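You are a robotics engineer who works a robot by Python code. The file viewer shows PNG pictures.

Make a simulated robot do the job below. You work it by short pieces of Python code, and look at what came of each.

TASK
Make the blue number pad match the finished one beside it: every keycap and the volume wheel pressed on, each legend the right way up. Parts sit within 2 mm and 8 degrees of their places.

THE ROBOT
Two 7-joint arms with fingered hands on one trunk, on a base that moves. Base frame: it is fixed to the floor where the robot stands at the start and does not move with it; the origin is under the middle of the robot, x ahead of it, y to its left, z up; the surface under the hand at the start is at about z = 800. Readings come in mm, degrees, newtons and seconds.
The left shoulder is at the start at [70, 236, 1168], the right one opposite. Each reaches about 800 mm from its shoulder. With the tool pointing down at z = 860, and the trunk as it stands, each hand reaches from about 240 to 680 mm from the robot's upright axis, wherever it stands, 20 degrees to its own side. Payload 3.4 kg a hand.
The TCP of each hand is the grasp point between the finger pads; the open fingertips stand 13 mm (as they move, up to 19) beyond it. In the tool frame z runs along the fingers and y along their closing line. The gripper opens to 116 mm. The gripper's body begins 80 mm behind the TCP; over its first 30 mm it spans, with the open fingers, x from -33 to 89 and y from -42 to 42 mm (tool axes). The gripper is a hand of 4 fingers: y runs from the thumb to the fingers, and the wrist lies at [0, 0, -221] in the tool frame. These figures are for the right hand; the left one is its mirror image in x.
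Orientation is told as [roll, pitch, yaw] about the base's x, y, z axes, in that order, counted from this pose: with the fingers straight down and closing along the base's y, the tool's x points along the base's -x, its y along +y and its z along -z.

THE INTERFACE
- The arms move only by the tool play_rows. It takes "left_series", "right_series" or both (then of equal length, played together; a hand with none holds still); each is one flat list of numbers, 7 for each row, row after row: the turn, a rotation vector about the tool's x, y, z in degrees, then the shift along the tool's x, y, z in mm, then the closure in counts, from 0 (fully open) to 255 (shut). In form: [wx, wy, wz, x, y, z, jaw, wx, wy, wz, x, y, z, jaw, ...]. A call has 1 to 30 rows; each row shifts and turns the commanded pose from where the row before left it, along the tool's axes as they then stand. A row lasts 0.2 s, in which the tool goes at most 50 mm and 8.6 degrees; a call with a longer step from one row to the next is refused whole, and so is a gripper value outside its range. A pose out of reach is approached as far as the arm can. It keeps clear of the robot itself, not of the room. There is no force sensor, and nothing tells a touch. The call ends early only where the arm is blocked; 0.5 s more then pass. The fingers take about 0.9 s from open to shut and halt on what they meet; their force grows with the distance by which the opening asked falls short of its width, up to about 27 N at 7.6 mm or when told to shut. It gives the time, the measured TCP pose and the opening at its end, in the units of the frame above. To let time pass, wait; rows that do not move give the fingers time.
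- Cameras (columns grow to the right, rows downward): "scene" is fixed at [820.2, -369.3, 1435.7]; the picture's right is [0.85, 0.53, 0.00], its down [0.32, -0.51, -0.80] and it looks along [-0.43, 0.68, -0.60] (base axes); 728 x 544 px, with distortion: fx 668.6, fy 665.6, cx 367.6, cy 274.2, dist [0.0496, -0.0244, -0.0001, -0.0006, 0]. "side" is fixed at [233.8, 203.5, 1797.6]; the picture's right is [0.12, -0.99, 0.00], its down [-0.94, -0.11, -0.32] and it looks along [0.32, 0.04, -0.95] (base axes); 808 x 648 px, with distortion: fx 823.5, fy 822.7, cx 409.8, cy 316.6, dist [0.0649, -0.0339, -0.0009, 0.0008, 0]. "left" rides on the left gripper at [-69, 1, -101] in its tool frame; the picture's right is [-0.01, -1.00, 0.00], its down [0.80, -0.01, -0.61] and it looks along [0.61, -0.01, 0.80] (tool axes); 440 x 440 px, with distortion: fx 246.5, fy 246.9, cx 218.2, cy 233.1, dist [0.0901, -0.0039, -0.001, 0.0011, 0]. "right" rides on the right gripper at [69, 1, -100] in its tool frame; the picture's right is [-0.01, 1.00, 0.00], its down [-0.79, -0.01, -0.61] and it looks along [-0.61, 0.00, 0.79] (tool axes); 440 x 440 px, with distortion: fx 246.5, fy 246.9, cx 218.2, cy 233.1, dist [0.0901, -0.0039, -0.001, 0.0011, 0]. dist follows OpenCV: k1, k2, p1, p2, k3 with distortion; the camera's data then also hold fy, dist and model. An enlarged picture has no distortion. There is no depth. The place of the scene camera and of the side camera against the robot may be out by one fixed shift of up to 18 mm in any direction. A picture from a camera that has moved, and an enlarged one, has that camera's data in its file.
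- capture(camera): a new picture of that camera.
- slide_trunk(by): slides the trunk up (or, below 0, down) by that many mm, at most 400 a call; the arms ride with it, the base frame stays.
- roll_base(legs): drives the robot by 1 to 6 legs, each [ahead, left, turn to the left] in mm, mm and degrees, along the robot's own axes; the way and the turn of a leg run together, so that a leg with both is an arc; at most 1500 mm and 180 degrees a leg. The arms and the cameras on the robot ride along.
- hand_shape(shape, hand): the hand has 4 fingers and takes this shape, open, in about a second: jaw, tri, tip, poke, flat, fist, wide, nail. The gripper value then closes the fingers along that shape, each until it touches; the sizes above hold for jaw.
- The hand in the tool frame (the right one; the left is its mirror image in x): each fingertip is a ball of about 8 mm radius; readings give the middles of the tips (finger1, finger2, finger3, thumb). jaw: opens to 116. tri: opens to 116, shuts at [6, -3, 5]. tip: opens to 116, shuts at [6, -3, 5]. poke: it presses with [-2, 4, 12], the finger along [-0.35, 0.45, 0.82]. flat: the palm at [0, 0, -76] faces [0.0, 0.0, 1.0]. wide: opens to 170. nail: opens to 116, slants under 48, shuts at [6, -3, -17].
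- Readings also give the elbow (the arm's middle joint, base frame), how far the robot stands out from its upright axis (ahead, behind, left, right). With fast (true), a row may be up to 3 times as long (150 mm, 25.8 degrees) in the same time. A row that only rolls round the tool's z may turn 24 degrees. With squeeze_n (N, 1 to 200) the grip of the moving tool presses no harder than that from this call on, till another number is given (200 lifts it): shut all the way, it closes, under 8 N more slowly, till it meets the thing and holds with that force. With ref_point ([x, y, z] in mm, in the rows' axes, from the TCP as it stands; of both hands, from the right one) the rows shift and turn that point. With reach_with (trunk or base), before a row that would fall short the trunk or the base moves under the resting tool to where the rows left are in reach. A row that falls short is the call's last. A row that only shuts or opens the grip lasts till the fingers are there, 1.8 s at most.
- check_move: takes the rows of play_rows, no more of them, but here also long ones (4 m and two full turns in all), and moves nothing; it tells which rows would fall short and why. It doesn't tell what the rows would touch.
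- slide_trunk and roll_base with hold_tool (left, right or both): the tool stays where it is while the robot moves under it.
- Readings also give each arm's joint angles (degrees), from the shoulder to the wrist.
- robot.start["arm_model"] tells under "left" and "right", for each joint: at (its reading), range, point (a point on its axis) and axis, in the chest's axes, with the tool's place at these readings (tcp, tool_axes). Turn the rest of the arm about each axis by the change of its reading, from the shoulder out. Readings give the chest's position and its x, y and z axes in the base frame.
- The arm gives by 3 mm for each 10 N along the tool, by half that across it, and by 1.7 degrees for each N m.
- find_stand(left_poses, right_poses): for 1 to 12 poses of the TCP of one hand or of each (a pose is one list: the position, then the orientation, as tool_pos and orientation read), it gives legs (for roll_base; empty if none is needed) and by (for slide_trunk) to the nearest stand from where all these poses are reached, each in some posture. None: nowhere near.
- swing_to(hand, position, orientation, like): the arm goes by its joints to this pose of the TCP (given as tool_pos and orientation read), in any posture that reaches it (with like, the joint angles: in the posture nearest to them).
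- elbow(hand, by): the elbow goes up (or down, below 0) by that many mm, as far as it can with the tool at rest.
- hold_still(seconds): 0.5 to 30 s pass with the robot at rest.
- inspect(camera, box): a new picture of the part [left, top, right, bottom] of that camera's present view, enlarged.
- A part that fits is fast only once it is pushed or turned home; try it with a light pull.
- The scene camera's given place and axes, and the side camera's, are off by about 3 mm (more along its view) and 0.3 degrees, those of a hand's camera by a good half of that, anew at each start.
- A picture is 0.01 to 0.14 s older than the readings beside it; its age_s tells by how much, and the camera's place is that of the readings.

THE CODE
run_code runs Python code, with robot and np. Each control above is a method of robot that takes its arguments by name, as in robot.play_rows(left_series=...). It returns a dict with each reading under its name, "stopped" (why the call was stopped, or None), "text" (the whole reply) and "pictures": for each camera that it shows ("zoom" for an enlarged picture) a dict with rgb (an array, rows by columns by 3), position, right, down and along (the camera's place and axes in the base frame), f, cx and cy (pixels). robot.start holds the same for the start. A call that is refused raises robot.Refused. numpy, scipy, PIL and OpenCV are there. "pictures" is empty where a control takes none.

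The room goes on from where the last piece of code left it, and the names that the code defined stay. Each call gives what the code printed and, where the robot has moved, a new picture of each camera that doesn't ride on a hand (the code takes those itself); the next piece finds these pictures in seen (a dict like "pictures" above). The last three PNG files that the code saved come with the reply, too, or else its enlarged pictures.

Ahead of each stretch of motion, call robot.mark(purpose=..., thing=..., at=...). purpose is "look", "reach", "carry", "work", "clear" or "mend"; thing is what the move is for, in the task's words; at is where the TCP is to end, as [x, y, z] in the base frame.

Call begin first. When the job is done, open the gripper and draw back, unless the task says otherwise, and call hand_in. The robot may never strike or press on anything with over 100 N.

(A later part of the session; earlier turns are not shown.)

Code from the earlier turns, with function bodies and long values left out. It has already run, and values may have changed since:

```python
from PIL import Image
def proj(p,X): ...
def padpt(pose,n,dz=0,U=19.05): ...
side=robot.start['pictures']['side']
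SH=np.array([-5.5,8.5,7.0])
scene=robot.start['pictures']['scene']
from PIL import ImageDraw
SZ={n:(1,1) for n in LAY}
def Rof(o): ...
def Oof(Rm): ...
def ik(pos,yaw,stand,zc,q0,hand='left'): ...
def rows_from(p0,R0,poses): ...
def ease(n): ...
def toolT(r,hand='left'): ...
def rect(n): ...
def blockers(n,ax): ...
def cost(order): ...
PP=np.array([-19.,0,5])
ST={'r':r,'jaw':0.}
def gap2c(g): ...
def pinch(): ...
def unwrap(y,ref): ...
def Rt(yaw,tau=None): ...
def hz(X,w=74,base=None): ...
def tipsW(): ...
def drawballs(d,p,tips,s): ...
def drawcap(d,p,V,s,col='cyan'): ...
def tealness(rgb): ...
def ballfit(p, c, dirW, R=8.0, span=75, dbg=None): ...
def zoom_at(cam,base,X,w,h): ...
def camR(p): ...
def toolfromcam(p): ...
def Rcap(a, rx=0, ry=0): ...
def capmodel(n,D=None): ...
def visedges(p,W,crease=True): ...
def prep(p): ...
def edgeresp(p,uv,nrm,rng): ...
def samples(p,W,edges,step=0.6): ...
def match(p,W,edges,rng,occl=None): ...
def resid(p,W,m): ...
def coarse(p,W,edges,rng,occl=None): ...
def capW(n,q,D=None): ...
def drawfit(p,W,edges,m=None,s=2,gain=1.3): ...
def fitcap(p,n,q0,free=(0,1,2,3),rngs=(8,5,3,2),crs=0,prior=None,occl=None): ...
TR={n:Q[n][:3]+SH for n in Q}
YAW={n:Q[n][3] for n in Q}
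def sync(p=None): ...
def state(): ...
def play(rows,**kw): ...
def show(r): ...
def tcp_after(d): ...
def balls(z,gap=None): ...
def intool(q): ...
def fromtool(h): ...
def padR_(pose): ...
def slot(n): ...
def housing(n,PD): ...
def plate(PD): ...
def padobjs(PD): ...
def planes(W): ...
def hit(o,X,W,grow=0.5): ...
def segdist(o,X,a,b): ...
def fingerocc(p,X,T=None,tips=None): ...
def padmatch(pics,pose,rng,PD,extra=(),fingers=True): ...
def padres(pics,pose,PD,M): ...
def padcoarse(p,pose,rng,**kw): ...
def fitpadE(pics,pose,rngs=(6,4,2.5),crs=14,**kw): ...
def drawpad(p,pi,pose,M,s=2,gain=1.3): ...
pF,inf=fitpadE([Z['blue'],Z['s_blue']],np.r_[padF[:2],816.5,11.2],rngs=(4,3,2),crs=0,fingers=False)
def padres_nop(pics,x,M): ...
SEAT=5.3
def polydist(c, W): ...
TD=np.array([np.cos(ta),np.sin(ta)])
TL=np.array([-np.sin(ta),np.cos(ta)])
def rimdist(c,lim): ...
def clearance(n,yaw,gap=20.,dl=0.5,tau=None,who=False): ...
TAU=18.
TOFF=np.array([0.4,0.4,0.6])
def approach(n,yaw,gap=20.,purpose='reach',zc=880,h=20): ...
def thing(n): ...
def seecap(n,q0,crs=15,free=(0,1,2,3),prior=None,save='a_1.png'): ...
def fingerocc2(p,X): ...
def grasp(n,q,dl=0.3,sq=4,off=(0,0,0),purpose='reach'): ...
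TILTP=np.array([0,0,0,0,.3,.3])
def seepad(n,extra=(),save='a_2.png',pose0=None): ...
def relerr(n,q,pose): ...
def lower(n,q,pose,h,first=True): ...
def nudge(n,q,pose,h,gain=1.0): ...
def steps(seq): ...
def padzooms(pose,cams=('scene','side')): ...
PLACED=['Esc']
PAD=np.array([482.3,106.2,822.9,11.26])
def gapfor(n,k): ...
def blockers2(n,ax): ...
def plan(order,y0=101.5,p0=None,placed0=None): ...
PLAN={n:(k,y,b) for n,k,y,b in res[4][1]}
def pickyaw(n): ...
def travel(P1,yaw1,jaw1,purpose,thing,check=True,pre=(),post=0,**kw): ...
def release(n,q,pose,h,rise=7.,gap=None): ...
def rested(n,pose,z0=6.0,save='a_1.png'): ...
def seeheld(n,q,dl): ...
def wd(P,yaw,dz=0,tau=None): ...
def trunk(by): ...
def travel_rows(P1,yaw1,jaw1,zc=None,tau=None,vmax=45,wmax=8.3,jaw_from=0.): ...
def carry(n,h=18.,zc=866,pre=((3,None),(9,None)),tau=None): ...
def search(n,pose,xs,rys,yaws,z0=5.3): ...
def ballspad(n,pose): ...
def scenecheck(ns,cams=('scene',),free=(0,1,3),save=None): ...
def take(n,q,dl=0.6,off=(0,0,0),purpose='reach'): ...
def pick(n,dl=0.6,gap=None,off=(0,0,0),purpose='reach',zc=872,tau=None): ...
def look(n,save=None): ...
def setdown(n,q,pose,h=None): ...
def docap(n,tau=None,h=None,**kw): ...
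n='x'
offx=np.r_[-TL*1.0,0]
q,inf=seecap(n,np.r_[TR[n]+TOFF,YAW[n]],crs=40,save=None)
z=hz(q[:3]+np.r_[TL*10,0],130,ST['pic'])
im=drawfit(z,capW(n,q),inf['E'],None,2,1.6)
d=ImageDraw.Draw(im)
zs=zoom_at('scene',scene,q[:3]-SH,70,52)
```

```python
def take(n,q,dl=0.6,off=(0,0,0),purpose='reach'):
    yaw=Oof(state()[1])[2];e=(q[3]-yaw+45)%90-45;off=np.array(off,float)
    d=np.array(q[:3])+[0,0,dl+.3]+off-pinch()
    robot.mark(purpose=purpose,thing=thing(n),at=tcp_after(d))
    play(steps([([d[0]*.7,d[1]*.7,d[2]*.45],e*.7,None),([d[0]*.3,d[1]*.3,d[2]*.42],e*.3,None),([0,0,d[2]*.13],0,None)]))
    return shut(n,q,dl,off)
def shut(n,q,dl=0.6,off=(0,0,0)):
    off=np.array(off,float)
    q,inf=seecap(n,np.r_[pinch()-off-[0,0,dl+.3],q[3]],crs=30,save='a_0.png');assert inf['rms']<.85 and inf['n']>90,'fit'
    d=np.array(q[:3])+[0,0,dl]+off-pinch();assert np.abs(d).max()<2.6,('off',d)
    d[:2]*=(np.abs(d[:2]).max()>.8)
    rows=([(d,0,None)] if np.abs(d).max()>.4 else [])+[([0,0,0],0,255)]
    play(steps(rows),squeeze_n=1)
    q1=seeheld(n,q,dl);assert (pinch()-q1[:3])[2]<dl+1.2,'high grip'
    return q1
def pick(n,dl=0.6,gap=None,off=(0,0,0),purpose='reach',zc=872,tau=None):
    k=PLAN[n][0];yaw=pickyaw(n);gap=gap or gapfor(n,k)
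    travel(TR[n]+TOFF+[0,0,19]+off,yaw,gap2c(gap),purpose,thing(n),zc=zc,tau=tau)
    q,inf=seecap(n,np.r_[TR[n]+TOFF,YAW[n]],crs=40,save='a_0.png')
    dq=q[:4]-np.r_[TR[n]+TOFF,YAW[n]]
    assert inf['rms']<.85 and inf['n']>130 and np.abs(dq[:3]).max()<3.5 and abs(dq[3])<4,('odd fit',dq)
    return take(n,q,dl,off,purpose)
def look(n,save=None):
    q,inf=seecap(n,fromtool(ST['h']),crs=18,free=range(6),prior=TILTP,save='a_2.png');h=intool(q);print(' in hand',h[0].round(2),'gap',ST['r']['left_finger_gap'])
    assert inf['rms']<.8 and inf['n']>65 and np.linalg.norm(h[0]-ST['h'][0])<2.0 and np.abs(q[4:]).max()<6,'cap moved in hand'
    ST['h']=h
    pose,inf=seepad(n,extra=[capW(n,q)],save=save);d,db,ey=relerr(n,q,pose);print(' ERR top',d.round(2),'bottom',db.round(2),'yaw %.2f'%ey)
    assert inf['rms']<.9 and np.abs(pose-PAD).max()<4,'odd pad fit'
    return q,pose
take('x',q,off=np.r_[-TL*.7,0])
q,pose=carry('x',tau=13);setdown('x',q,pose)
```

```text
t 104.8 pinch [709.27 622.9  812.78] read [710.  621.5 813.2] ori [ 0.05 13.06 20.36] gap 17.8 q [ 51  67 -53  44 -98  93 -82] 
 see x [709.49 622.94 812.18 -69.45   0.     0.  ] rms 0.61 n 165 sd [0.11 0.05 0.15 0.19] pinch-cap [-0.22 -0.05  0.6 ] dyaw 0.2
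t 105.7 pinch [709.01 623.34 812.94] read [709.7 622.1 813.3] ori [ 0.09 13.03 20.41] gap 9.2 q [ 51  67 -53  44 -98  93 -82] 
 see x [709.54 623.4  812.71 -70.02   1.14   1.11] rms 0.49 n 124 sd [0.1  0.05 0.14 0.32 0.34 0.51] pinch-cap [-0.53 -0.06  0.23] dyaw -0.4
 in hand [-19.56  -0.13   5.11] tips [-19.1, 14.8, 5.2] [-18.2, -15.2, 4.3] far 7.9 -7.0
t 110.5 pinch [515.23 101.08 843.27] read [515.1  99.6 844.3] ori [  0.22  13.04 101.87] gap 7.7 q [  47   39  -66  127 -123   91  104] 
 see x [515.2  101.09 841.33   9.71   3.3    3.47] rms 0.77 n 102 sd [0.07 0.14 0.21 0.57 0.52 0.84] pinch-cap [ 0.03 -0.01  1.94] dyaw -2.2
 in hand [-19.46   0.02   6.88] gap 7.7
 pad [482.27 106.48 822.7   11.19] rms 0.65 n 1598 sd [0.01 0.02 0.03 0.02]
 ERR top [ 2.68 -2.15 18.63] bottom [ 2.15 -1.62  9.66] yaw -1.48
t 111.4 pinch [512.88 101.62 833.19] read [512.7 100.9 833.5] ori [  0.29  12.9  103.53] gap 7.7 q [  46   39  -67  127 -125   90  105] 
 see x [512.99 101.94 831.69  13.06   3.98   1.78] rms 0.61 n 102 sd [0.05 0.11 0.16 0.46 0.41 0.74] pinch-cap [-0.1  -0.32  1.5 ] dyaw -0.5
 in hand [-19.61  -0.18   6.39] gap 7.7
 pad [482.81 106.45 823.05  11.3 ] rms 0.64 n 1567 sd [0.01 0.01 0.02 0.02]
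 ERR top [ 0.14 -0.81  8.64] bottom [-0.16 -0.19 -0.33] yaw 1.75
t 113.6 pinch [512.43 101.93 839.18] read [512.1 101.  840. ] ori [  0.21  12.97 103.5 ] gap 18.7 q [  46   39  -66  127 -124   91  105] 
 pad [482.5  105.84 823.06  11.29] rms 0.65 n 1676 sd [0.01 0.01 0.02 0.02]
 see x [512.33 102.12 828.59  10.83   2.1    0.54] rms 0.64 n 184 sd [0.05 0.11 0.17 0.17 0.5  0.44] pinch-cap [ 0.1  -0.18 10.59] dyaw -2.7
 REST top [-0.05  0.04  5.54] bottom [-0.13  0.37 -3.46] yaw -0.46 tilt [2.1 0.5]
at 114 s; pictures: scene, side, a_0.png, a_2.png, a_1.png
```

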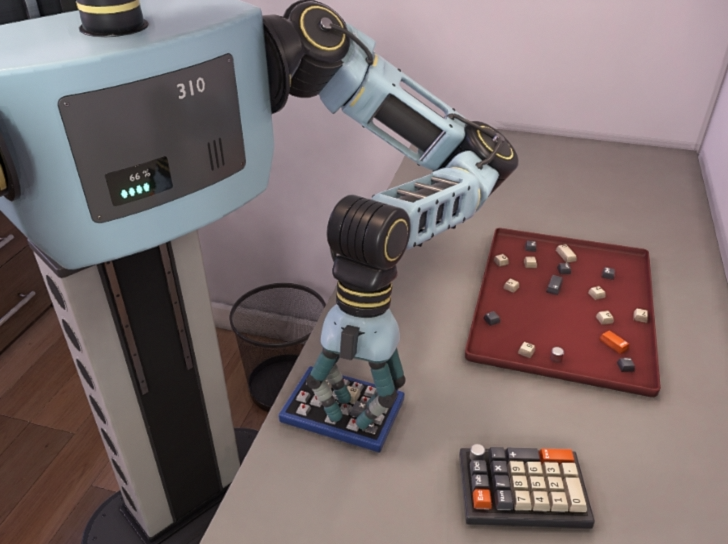

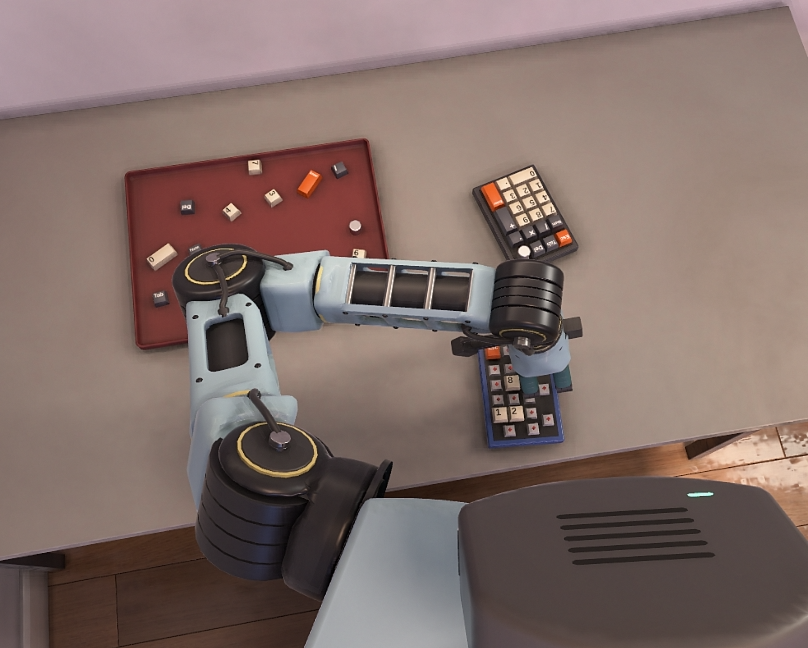

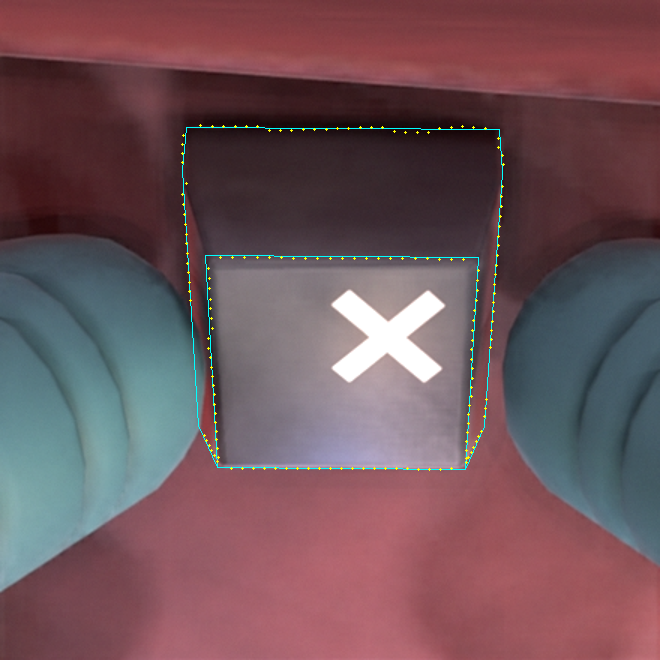

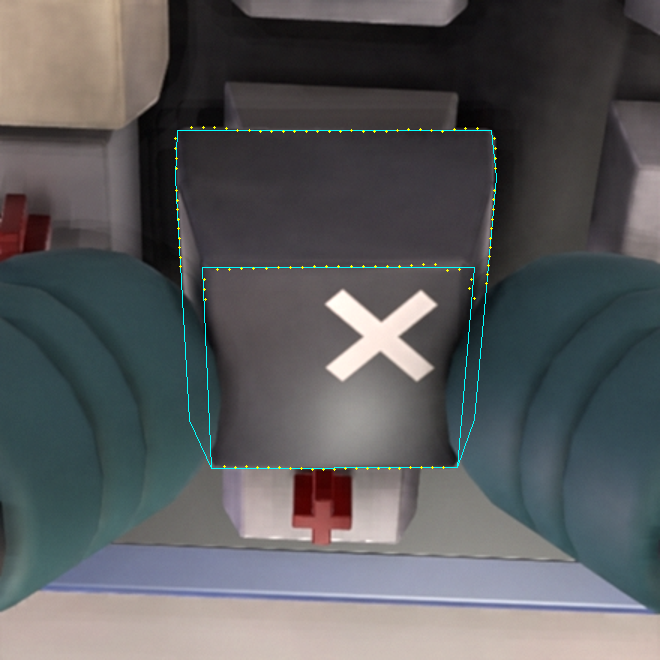

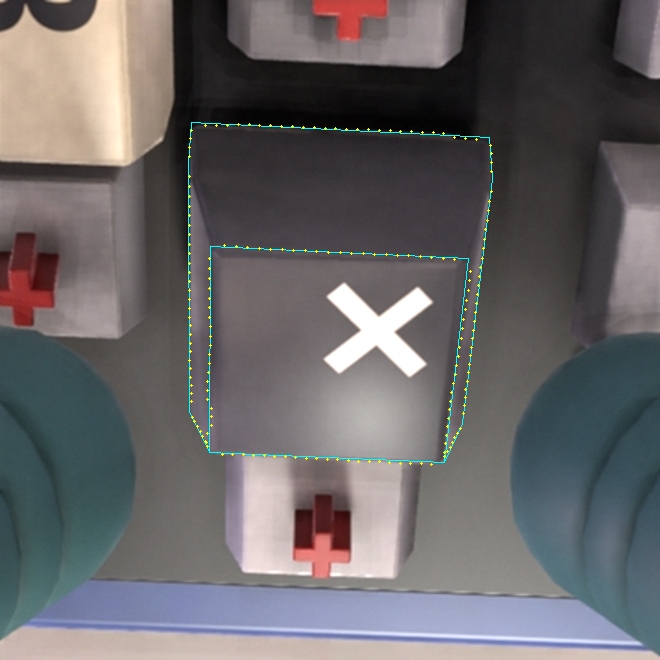

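```python
TILTP=np.array([0,0,0,0,.8,.8])
docap('7',tau=16)
docap('5')
```

```text
===== 7
t 117.6 pinch [754.53 488.12 830.08] read [754.4 486.6 831.1] ori [-0.42 15.98 14.04] gap 19.0 q [  60   56  -56   51 -102  101  -70] 
 see 7 [753.06 487.56 811.82 -75.77   0.     0.  ] rms 0.40 n 177 sd [0.13 0.04 0.17 0.16] pinch-cap [ 1.47  0.56 18.26] dyaw 0.2
t 118.5 pinch [752.65 484.73 813.02] read [751.7 484.  813.6] ori [-0.47 16.01 13.88] gap 19.0 q [  58   56  -56   50 -102   99  -71] 
 see 7 [753.36 485.86 811.73 -76.08   0.     0.  ] rms 0.36 n 157 sd [0.11 0.03 0.13 0.14] pinch-cap [-0.71 -1.12  1.29] dyaw 0.0
t 119.7 pinch [753.74 486.46 813.26] read [753.7 484.5 814.5] ori [-0.44 15.89 13.92] gap 5.8 q [  58   56  -56   50 -102   98  -71] 
 see 7 [754.27 487.53 812.29 -76.22   0.41   0.4 ] rms 0.26 n 98 sd [0.14 0.05 0.17 0.34 0.31 0.46] pinch-cap [-0.53 -1.07  0.96] dyaw -0.1
 in hand [-20.     0.91   5.71] tips [-19.4, 15.8, 5.1] [-19.0, -14.1, 5.0] far 6.3 -6.9
t 123.9 pinch [488.08 134.41 840.17] read [487.8 133.5 842.2] ori [  0.02  15.52 101.62] gap 6.2 q [  42   48  -66  137 -125   87  105] 
 see 7 [486.33 135.43 838.81  11.71   0.49  -0.26] rms 0.38 n 106 sd [0.05 0.09 0.13 0.45 0.49 0.64] pinch-cap [ 1.75 -1.02  1.36] dyaw 0.1
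 in hand [-20.67   1.51   5.95] gap 6.2
 pad [483.27 106.54 821.9   11.16] rms 0.73 n 1659 sd [0.01 0.03 0.04 0.02]
 ERR top [-0.93 -0.82 16.91] bottom [-0.89 -0.74  7.91] yaw 0.55
t 124.8 pinch [488.63 135.06 833.33] read [488.5 134.8 834.5] ori [  0.1   15.34 101.2 ] gap 6.2 q [  41   49  -66  137 -126   86  104] 
 see 7 [486.85 136.23 832.15  11.48   0.45  -0.49] rms 0.36 n 107 sd [0.04 0.09 0.13 0.41 0.48 0.56] pinch-cap [ 1.78 -1.18  1.17] dyaw 0.3
 in hand [-20.76   1.52   5.74] gap 6.2
 pad [482.96 105.71 822.17  11.24] rms 0.77 n 1494 sd [0.01 0.03 0.04 0.02]
 ERR top [0.23 0.61 9.98] bottom [0.31 0.68 0.98] yaw 0.24
t 126.9 pinch [488.44 135.08 839.77] read [489.7 135.3 840.2] ori [  0.09  15.52 101.23] gap 19.4 q [  42   49  -66  137 -125   86  104] 
 pad [482.47 105.83 823.27  11.27] rms 0.74 n 1821 sd [0.01 0.03 0.04 0.02]
 see 7 [486.06 135.98 828.88  11.3    0.77   0.02] rms 0.48 n 184 sd [0.04 0.09 0.14 0.14 0.45 0.36] pinch-cap [ 2.38 -0.9  10.89] dyaw 0.1
 REST top [-0.12  0.29  5.61] bottom [-0.12  0.41 -3.39] yaw 0.03 tilt [0.8 0. ]
===== 5
left hand would fall short: row 3, 4 (row 3: joint 4 at its end (1 is at the shoulder); short by 30.0 mm and 6.0 degrees; another posture of the arm reaches the last pose; with reach_with the robot looks for a place from which the rows are in reach)
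left fingertips at the last pose, as now bent (base frame): [[564.0, 434.0, 830.0], [600.0, 431.0, 842.0], [604.0, 466.0, 842.0], [569.0, 471.0, 830.0]]
Traceback (most recent call last):
  File "code69", line 3, in <module>
    docap('5')
    ~~~~~^^^^^
  File "code66", line 36, in docap
    print('=====',n);pick(n,tau=tau,**kw);q,pose=carry(n,tau=tau);setdown(n,q,pose,h)
                     ~~~~^^^^^^^^^^^^^^^^
  File "code68", line 18, in pick
    travel(TR[n]+TOFF+[0,0,19]+off,yaw,gap2c(gap),purpose,thing(n),zc=zc,tau=tau)
    ~~~~~~^^^^^^^^^^^^^^^^^^^^^^^^^^^^^^^^^^^^^^^^^^^^^^^^^^^^^^^^^^^^^^^^^^^^^^^
  File "code53", line 9, in travel
    if not c['text'].startswith('every row is in reach'): print(c['text']);raise RuntimeError('reach')
                                                                           ^^^^^^^^^^^^^^^^^^^^^^^^^^^
RuntimeError: reach
at 127 s; pictures: scene, side, a_0.png, a_2.png, a_1.png
```

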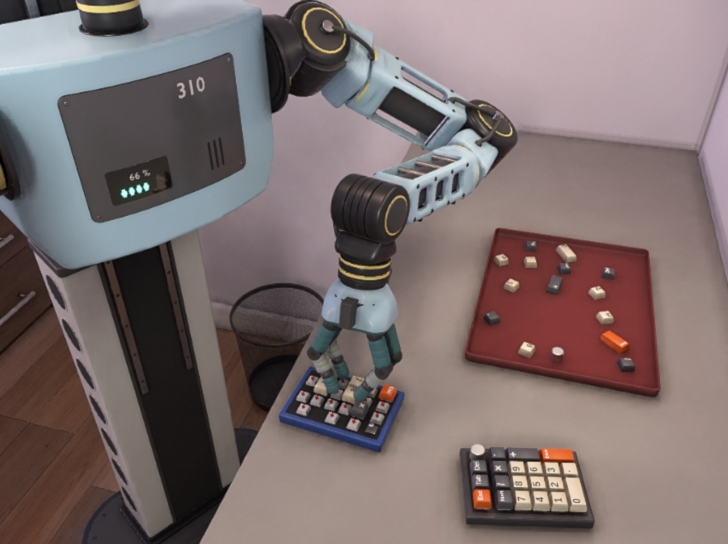

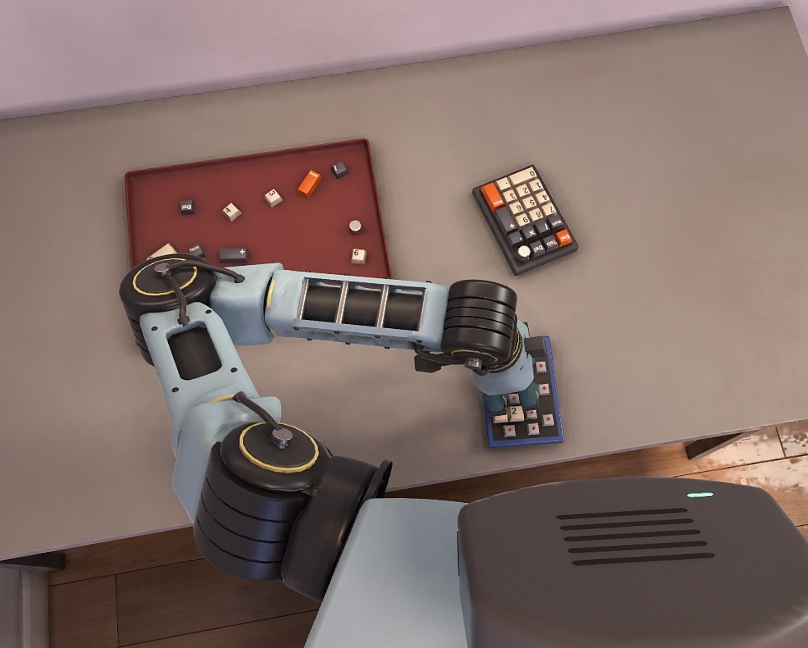

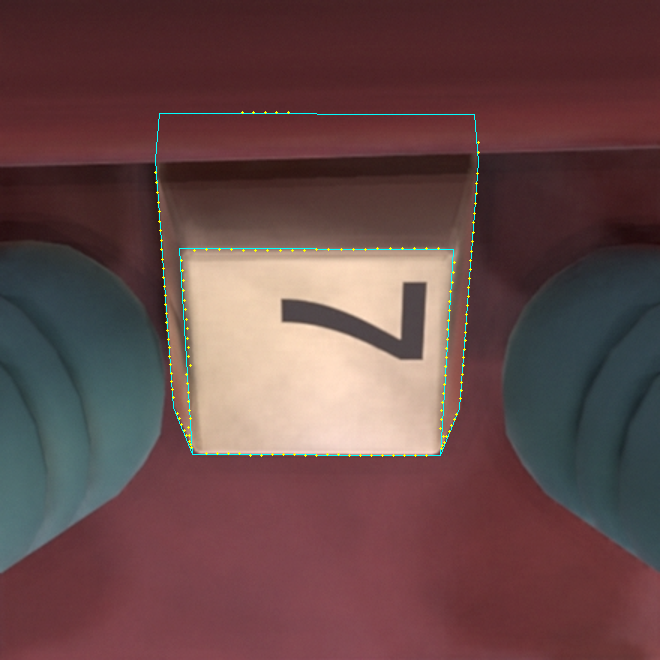

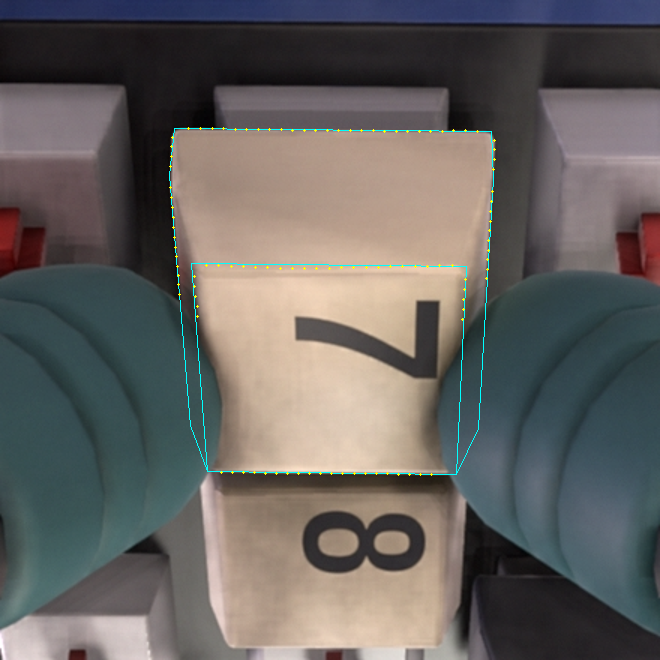

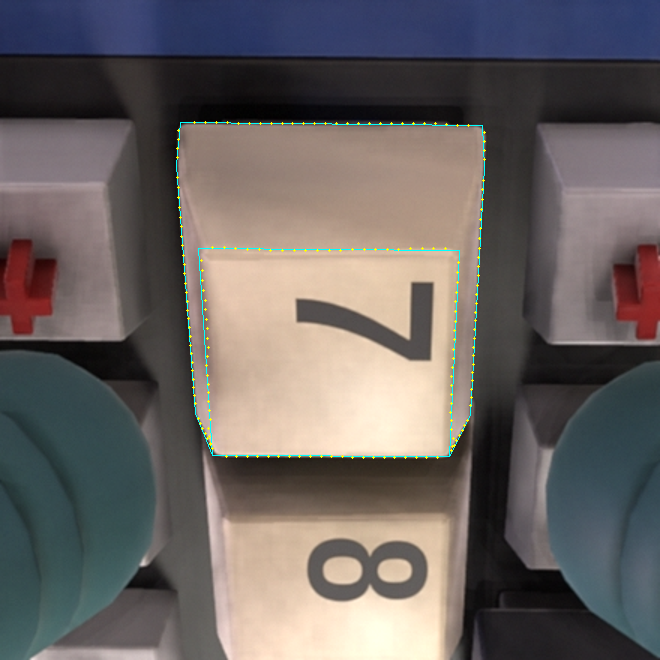

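```python
from math import comb
def travel_rows(P1,yaw1,jaw1,zc=None,tau=None,vmax=45,wmax=8.3,jaw_from=0.):
    P0=pinch();p0,R0=state();o0=Oof(R0);y0=unwrap(o0[2],ST['yaw']);P1=np.array(P1,float);tau=TAU if tau is None else tau
    s=np.linspace(0,1,801)
    if zc is None: zc=None
    for bul in range(0,200,15):
        if zc is None:
            C=P0+(P1-P0)*s[:,None];w=s
        else:
            B=[P0,np.r_[P0[:2],max(zc,P0[2])],np.r_[P0[:2]+.15*(P1-P0)[:2],zc],np.r_[P0[:2]+.85*(P1-P0)[:2],zc],np.r_[P1[:2],zc],P1]
            C=sum(comb(5,i)*((1-s)**(5-i)*s**i)[:,None]*B[i] for i in range(6))
            w=np.linalg.norm(C[:,:2]-P0[:2],axis=1)/max(np.linalg.norm((P1-P0)[:2]),1e-6)
        C=C+(4*w*(1-w))[:,None]*np.array([.97,-.25,0])*bul
        dm=[wd(C[i],y0+(yaw1-y0)*w[i],0,o0[1]+(tau-o0[1])*w[i]) for i in range(0,801,20)]
        if min(dm)>=min(258,dm[0]-6,dm[-1]-6): break
    ang=np.hypot(yaw1-y0,tau-o0[1])
    ds=np.maximum((np.linalg.norm(np.diff(C,axis=0),axis=1)+np.radians(ang)*19*np.diff(w))/vmax,ang*np.diff(w)/wmax)
    L=np.r_[0,np.cumsum(ds)];n=max(int(np.ceil(L[-1]+1.75)),3)
    st=np.ones(n);st[0]=.5;st[-2]=.6;st[-1]=.15;t=np.cumsum(st)/st.sum()
    poses=[]
    for ti in t:
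        si=np.interp(ti*L[-1],L,s);P=np.array([np.interp(si,s,C[:,k]) for k in range(3)]);wi=np.interp(si,s,w)
        Rn=Rof([o0[0]*(1-wi),o0[1]+(tau-o0[1])*wi,y0+(yaw1-y0)*wi])
        poses.append((P-Rn@PP,Rn,ST['jaw']+(jaw1-ST['jaw'])*float(np.clip((ti-jaw_from)/(0.8-jaw_from),0,1))))
    return rows_from(p0,R0,poses)
robot.mark(purpose='reach',thing='keycap 5',at=[float(v) for v in TR['5']-Rt(pickyaw('5'))@PP])
trunk(60)
docap('5')
```

```text
t 128.2 pinch [489.02 136.02 899.25] read [489.7 134.3 899.4] ori [  0.14  15.36 101.24] gap 18.9 q [  42   49  -66  137 -125   86  104] 
===== 5
t 131.4 pinch [567.29 454.27 827.86] read [568.2 453.6 829.2] ori [  0.45  17.72 173.27] gap 19.2 q [  23  105  -68  126 -127   34  145] 
 see 5 [566.71 454.32 811.88 173.32   0.     0.  ] rms 0.41 n 182 sd [0.08 0.02 0.12 0.12] pinch-cap [ 0.58 -0.06 15.98] dyaw 0.0
t 132.5 pinch [568.1  451.95 813.36] read [566.7 452.  814.6] ori [  0.41  17.79 173.23] gap 19.2 q [  22  102  -69  124 -130   34  146] 
 see 5 [567.8  453.14 811.9  173.3    0.     0.  ] rms 0.42 n 184 sd [0.08 0.01 0.1  0.12] pinch-cap [ 0.3  -1.19  1.45] dyaw 0.1
t 133.6 pinch [566.52 453.92 814.48] read [566.6 453.5 815.4] ori [  0.4   17.74 173.25] gap 7.8 q [  22  103  -70  124 -130   33  147] 
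 see 5 [567.05 454.21 813.78 174.15  -0.5   -0.54] rms 0.29 n 104 sd [0.1  0.04 0.13 0.42 0.57 0.38] pinch-cap [-0.53 -0.3   0.7 ] dyaw 0.9
 in hand [-18.75  -0.36   5.82] tips [-19.2, 14.4, 4.1] [-18.8, -14.0, 4.1] far 7.9 -7.1
t 139.0 pinch [472.31 113.08 840.77] read [471.4 113.6 842.5] ori [-0.42 17.66 10.42] gap 6.2 q [  41   36  -70  117 -112   93    8] 
 see 5 [471.97 112.42 839.17  10.55   0.7   -0.63] rms 0.50 n 99 sd [0.11 0.05 0.15 0.57 0.74 0.37] pinch-cap [0.34 0.66 1.59] dyaw 0.1
 in hand [-19.05  -0.57   6.66] gap 6.2
 pad [482.42 105.98 822.86  11.29] rms 0.70 n 1909 sd [0.02 0.01 0.03 0.01]
 ERR top [ 0.54 -1.16 16.31] bottom [ 0.64 -1.05  7.32] yaw -0.74
t 140.8 pinch [470.93 114.62 834.92] read [471.7 114.5 835.5] ori [-0.26 17.7  10.9 ] gap 6.2 q [  41   37  -70  117 -112   92    8] 
 see 5 [469.25 113.84 833.39  13.71  -3.1   -4.44] rms 1.02 n 83 sd [0.18 0.07 0.25 0.58 0.83 0.57] pinch-cap [1.67 0.78 1.53] dyaw 2.8
 in hand [-17.76  -0.44   7.01] gap 6.2
Traceback (most recent call last):
  File "code70", line 28, in <module>
    docap('5')
    ~~~~~^^^^^
  File "code66", line 36, in docap
    print('=====',n);pick(n,tau=tau,**kw);q,pose=carry(n,tau=tau);setdown(n,q,pose,h)
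                                                                  ~~~~~~~^^^^^^^^^^^^
  File "code66", line 29, in setdown
    r=lower(n,q,pose,hr+1.0);q,pose=look(n)
                                    ~~~~^^^
  File "code68", line 25, in look
    assert inf['rms']<.8 and inf['n']>65 and np.linalg.norm(h[0]-ST['h'][0])<2.0 and np.abs(q[4:]).max()<6,'cap moved in hand'
           ^^^^^^^^^^^^^^^^^^^^^^^^^^^^^^^^^^^^^^^^^^^^^^^^^^^^^^^^^^^^^^^^^^^^^^^^^^^^^^^^^^^^^^^^^^^^^^^
AssertionError: cap moved in hand
at 141 s; pictures: scene, side, a_0.png, a_1.png, a_2.png
```

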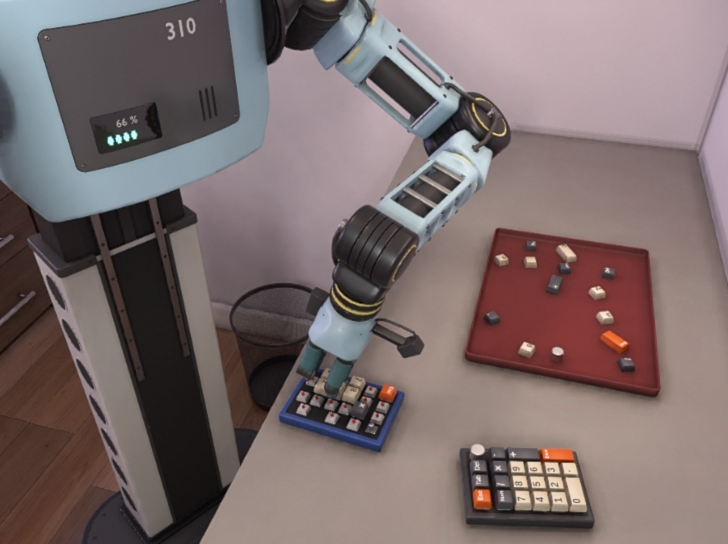

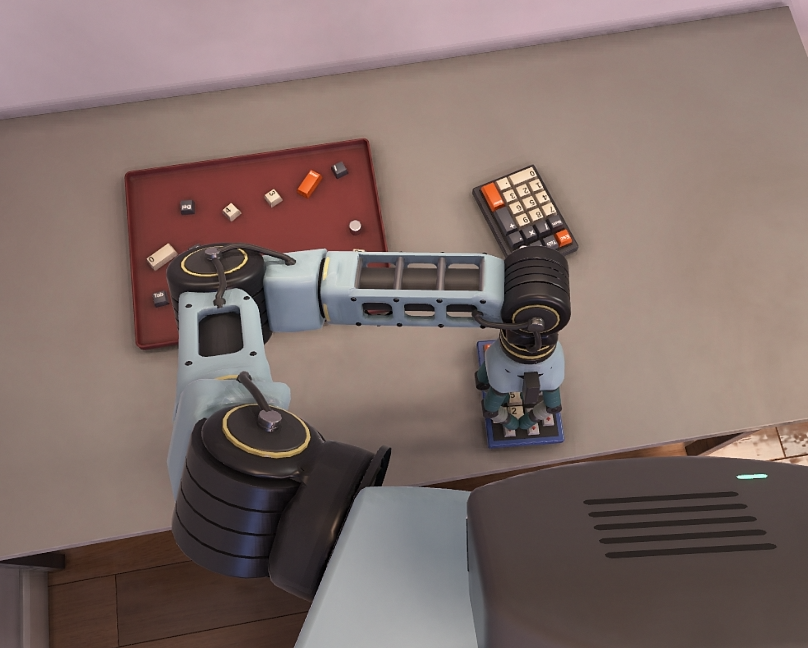

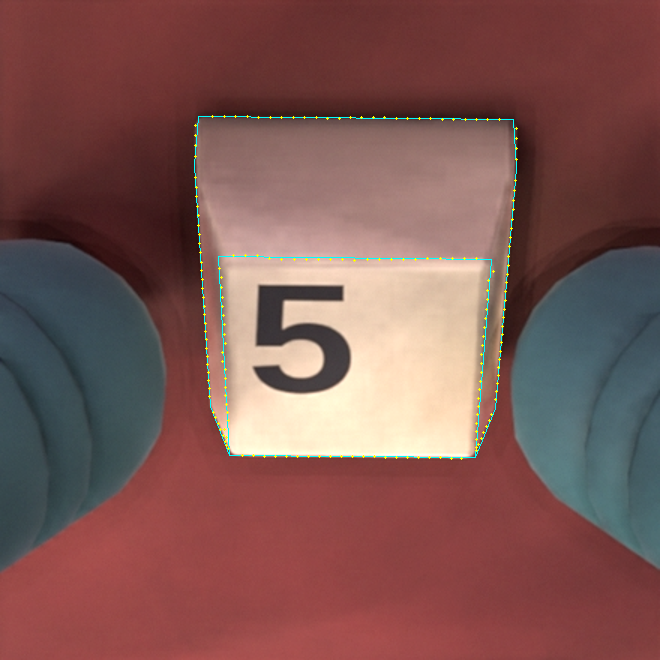

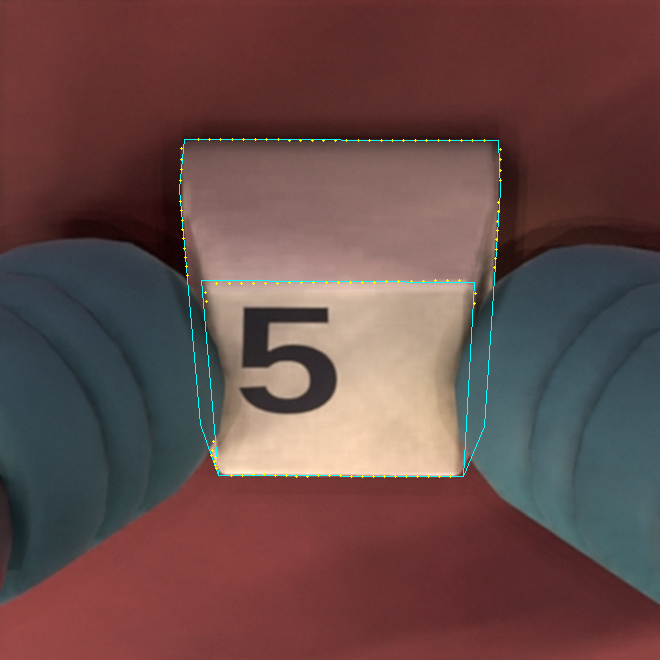

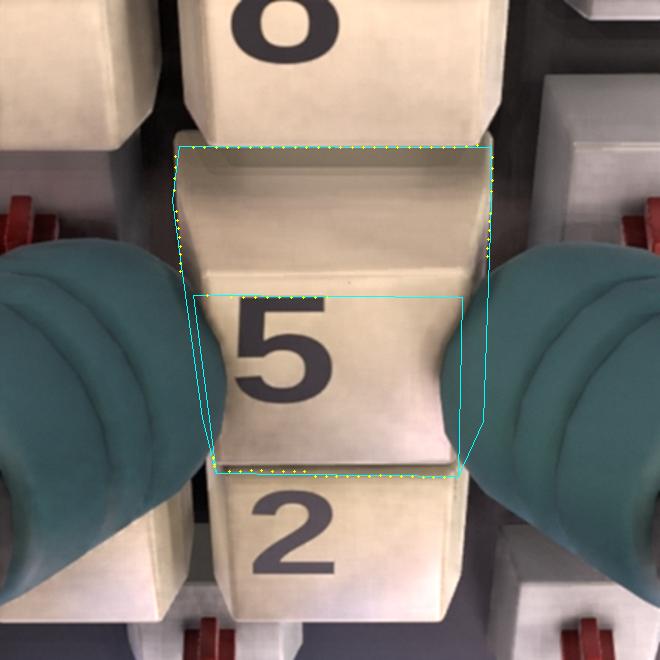

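```python
def seecap(n,q0,crs=15,free=(0,1,2,3),prior=None,save='a_1.png',pose=None,rngs=(8,5,3,2)):
    w=80 if n not in SZ or SZ[n]==(1,1) else 120
    others=[] if pose is None else [capW(m,np.r_[padpt(pose,m,SEAT),pose[3]]) for m in PLACED if m!=n and m!='knob']
    def occ(p,X):
        m=fingerocc2(p,X)
        for W in others:
            if np.linalg.norm(W.mean(0)-X.mean(0))<50: m|=hit(p['position'],X,W,.45)
        return m
    z=hz(np.array(q0[:3])-[0,0,4],w,ST['pic']);q,inf=fitcap(z,n,q0,crs=crs,free=free,prior=prior,occl=occ,rngs=rngs)
    yaw=Oof(state()[1])[2];e=(q[3]-yaw+45)%90-45
    print(' see',n,q.round(2),'rms %.2f'%inf['rms'],'n',inf['n'],'sd',inf['sd'].round(2),'pinch-cap',(pinch()-q[:3]).round(2),'dyaw %.1f'%e)
    if save: drawfit(z,capW(n,q),inf['E'],inf['m'],1.5).save(save)
    ST['q']=q;ST['z']=z;return q,inf
def look(n,save=None,first=True):
    q0=fromtool(ST['h'])
    pose,inf=seepad(n,extra=[capW(n,q0)],save=save)
    assert inf['rms']<1.0 and np.abs(pose-PAD).max()<4,'odd pad fit'
    if first: q,inf=seecap(n,q0,crs=16,free=range(6),prior=TILTP,save='a_2.png',pose=pose)
    else: q,inf=seecap(n,q0,crs=0,free=range(6),prior=np.array([1,1,1,.8,1,1.]),save='a_2.png',pose=pose,rngs=(5,3,2))
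    h=intool(q);print(' in hand',h[0].round(2),'gap',ST['r']['left_finger_gap'])
    assert inf['rms']<.8 and inf['n']>45 and np.linalg.norm(h[0]-ST['h'][0])<2.0 and np.abs(q[4:]).max()<6,'cap moved in hand'
    ST['h']=h
    d,db,ey=relerr(n,q,pose);print(' ERR top',d.round(2),'bottom',db.round(2),'yaw %.2f'%ey)
    return q,pose
def rested(n,pose,z0=SEAT,save='a_1.png'):
    pose,inf=seepad(n,extra=[capW(n,np.r_[padpt(pose,n,z0),pose[3]])],save=None)
    q,inf=seecap(n,np.r_[padpt(pose,n,z0),pose[3]],crs=0,free=range(6),prior=np.array([.5,.5,.5,.1,.5,.5]),save=save,pose=pose,rngs=(6,4,2))
    d,db,ey=relerr(n,q,pose);print(' REST top',d.round(2),'bottom',db.round(2),'yaw %.2f'%ey,'tilt',q[4:].round(1));ST['restinf']=inf;return q,pose
def finish(n,h=None):
    q,pose=look(n,first=False);dl=(pinch()-q[:3])[2];hr=max(10.0-dl,7.5) if h is None else h
    d,db,ey=relerr(n,q,pose);assert np.abs(d[:2]).max()<2 and abs(ey)<3.5,'off'
    q,pose=release(n,q,pose,hr)
    d,db,ey=relerr(n,q,pose)
    assert np.abs(d[:2]).max()<1.2 and abs(d[2]-SEAT)<1.5 and abs(ey)<1.5 and ST['restinf']['rms']<.85,'not seated'
    PLACED.append(n)
def setdown(n,q,pose,h=None):
    dl=(pinch()-q[:3])[2];hr=max(10.0-dl,7.5) if h is None else h
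    lower(n,q,pose,hr+1.0);finish(n,h)
ST['h']=(np.array([-19.05,-0.57,6.66]),state()[1].T@Rcap(11.0))
finish('5')
```

```text
pad [481.84 106.16 823.66  11.2 ] rms 0.69 n 1902 sd [0.02 0.01 0.03 0.01]
 see 5 [470.36 113.89 833.07  11.38   0.67  -0.6 ] rms 0.38 n 71 sd [0.19 0.06 0.21 0.57 0.66 0.34] pinch-cap [0.57 0.73 1.85] dyaw 0.5
 in hand [-18.9   -0.6    6.98] gap 6.2
 ERR top [-0.23  0.28  9.4 ] bottom [-0.14  0.39  0.4 ] yaw 0.18
t 143.0 pinch [472.05 114.71 840.52] read [472.6 114.1 840.9] ori [-0.32 17.77 10.95] gap 18.7 q [  41   37  -70  117 -112   93    9] 
 pad [482.35 106.41 824.38  11.25] rms 0.65 n 2192 sd [0.02 0.01 0.03 0.01]
 see 5 [471.02 113.92 829.44  10.86   0.2   -0.29] rms 0.35 n 150 sd [0.13 0.04 0.15 0.14 0.34 0.34] pinch-cap [ 1.04  0.79 11.08] dyaw -0.1
 REST top [-0.12  0.04  5.06] bottom [-0.08  0.08 -3.94] yaw -0.39 tilt [ 0.2 -0.3]
at 143 s; pictures: scene, side, a_2.png, a_1.png
```

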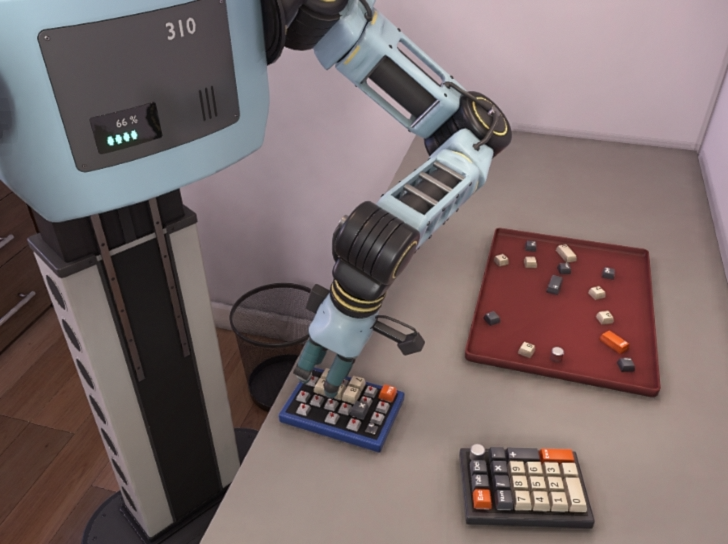

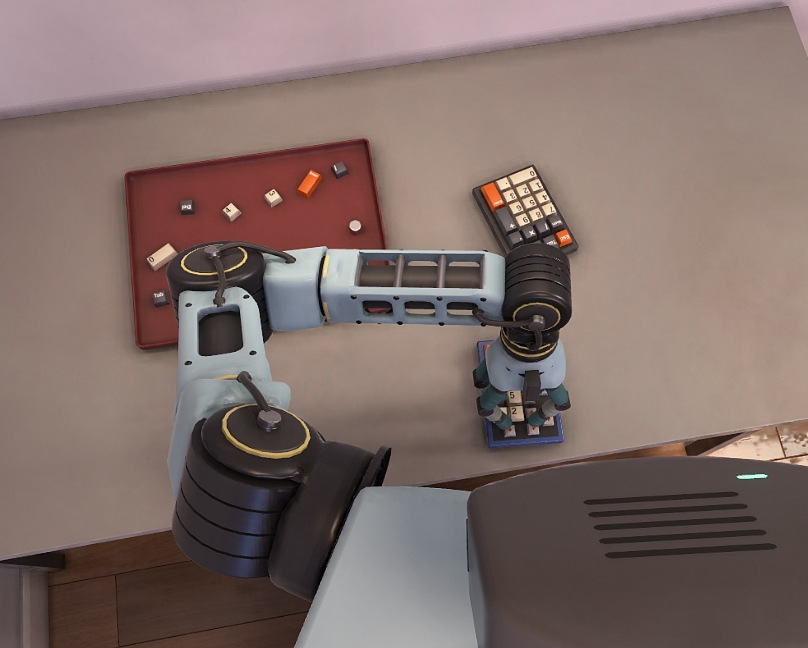

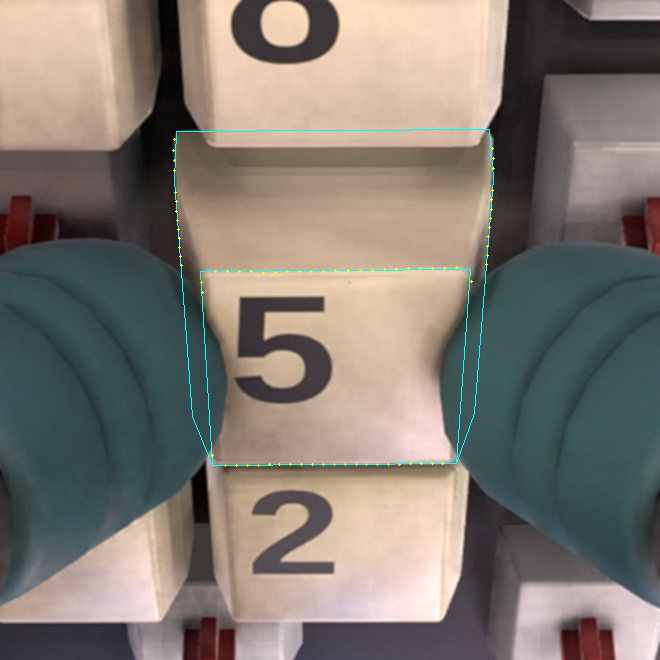

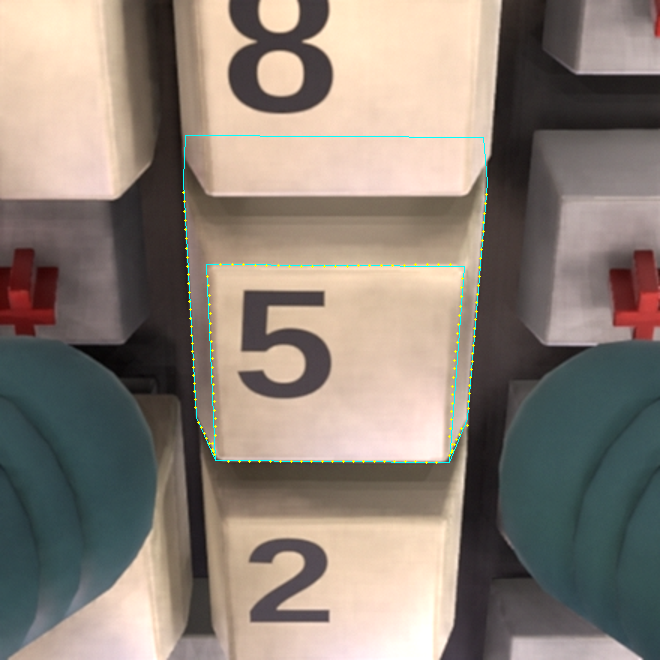

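```python
def setdown(n,q,pose,over=0.):
    dl=(pinch()-q[:3])[2];hr=max(10.0-dl,7.5)+over
    lower(n,q,pose,hr+1.0);finish(n,over)
def finish(n,over=0.):
    q,pose=look(n,first=False);dl=(pinch()-q[:3])[2];hr=max(10.0-dl,7.5)+over
    d,db,ey=relerr(n,q,pose);assert np.abs(d[:2]).max()<2 and abs(ey)<3.5,'off'
    q,pose=release(n,q,pose,hr)
    d,db,ey=relerr(n,q,pose)
    assert np.abs(d[:2]).max()<1.2 and abs(d[2]-SEAT)<1.5 and abs(ey)<1.5 and ST['restinf']['rms']<.85,'not seated'
    PLACED.append(n)
def docap(n,tau=None,over=0.,h=18.,**kw):
    print('=====',n);pick(n,tau=tau,**kw);q,pose=carry(n,tau=tau,h=h);setdown(n,q,pose,over)
docap('-',over=3.2,h=20.)
```

```text
===== -
t 145.9 pinch [573.73 365.92 830.35] read [573.1 364.2 831.1] ori [-0.02 17.79 56.94] gap 19.6 q [ 25  85 -54 114 -88  63   4] 
 see - [573.19 365.13 811.95 146.76   0.     0.  ] rms 0.44 n 184 sd [0.05 0.08 0.13 0.13] pinch-cap [ 0.54  0.79 18.4 ] dyaw -0.2
t 146.8 pinch [572.6  364.92 814.79] read [572.2 363.4 814.9] ori [ 0.   17.75 56.9 ] gap 19.6 q [ 24  83 -55 112 -89  62   4] 
 see - [573.93 365.51 812.95 146.76   0.     0.  ] rms 0.50 n 184 sd [0.05 0.07 0.11 0.14] pinch-cap [-1.33 -0.58  1.85] dyaw -0.1
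t 147.9 pinch [572.86 362.91 812.72] read [575.  364.2 813.6] ori [-0.05 17.7  56.94] gap 7.3 q [ 24  83 -55 112 -90  62   4] 
 see - [573.   363.51 812.   146.38  -0.78  -0.63] rms 0.34 n 117 sd [0.06 0.08 0.12 0.36 0.32 0.48] pinch-cap [-0.14 -0.6   0.72] dyaw -0.6
 in hand [-19.77   0.21   5.5 ] tips [-18.9, 14.4, 4.7] [-19.6, -15.0, 4.9] far 6.1 -8.5
t 153.3 pinch [516.22  87.69 842.79] read [515.2  86.2 844.5] ori [  0.08  17.74 -78.07] gap 7.3 q [  65   21  -92  102 -109  101  -71] 
 pad [482.42 107.65 822.8   11.36] rms 0.72 n 1496 sd [0.01 0.03 0.04 0.02]
 see - [517.03  86.95 841.39  12.56  -0.39   1.23] rms 0.51 n 105 sd [0.05 0.11 0.14 0.48 0.38 0.68] pinch-cap [-0.81  0.73  1.4 ] dyaw 0.6
 in hand [-20.27   0.64   6.06] gap 7.3
 ERR top [ 1.28  1.47 18.6 ] bottom [1.09 1.4  9.6 ] yaw 1.21
t 154.2 pinch [514.37  84.78 837.69] read [514.7  84.4 838.6] ori [  0.1   17.96 -79.45] gap 7.3 q [  65   20  -93  101 -110  100  -72] 
 pad [482.27 106.11 823.06  11.35] rms 0.77 n 1414 sd [0.01 0.04 0.04 0.02]
 see - [515.07  84.03 836.27  10.68   0.27   0.07] rms 0.44 n 105 sd [0.05 0.11 0.14 0.53 0.36 0.67] pinch-cap [-0.71  0.75  1.42] dyaw 0.1
 in hand [-20.26   0.56   6.08] gap 7.3
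 ERR top [-0.76  0.48 13.21] bottom [-0.77  0.52  4.21] yaw -0.67
t 156.4 pinch [517.3   85.07 841.79] read [515.4  83.8 843. ] ori [ -0.01  17.89 -79.53] gap 18.2 q [  66   20  -93  101 -109  101  -72] 
 pad [483.3  107.69 822.43  11.25] rms 0.75 n 1692 sd [0.01 0.03 0.04 0.02]
 see - [516.95  84.52 828.45  11.2   -0.78  -0.12] rms 0.84 n 181 sd [0.05 0.13 0.16 0.15 0.42 0.44] pinch-cap [ 0.35  0.55 13.34] dyaw 0.7
 REST top [-0.09 -0.71  6.02] bottom [-0.07 -0.84 -2.98] yaw -0.05 tilt [-0.8 -0.1]
at 156 s; pictures: scene, side, a_0.png, a_2.png, a_1.png
```

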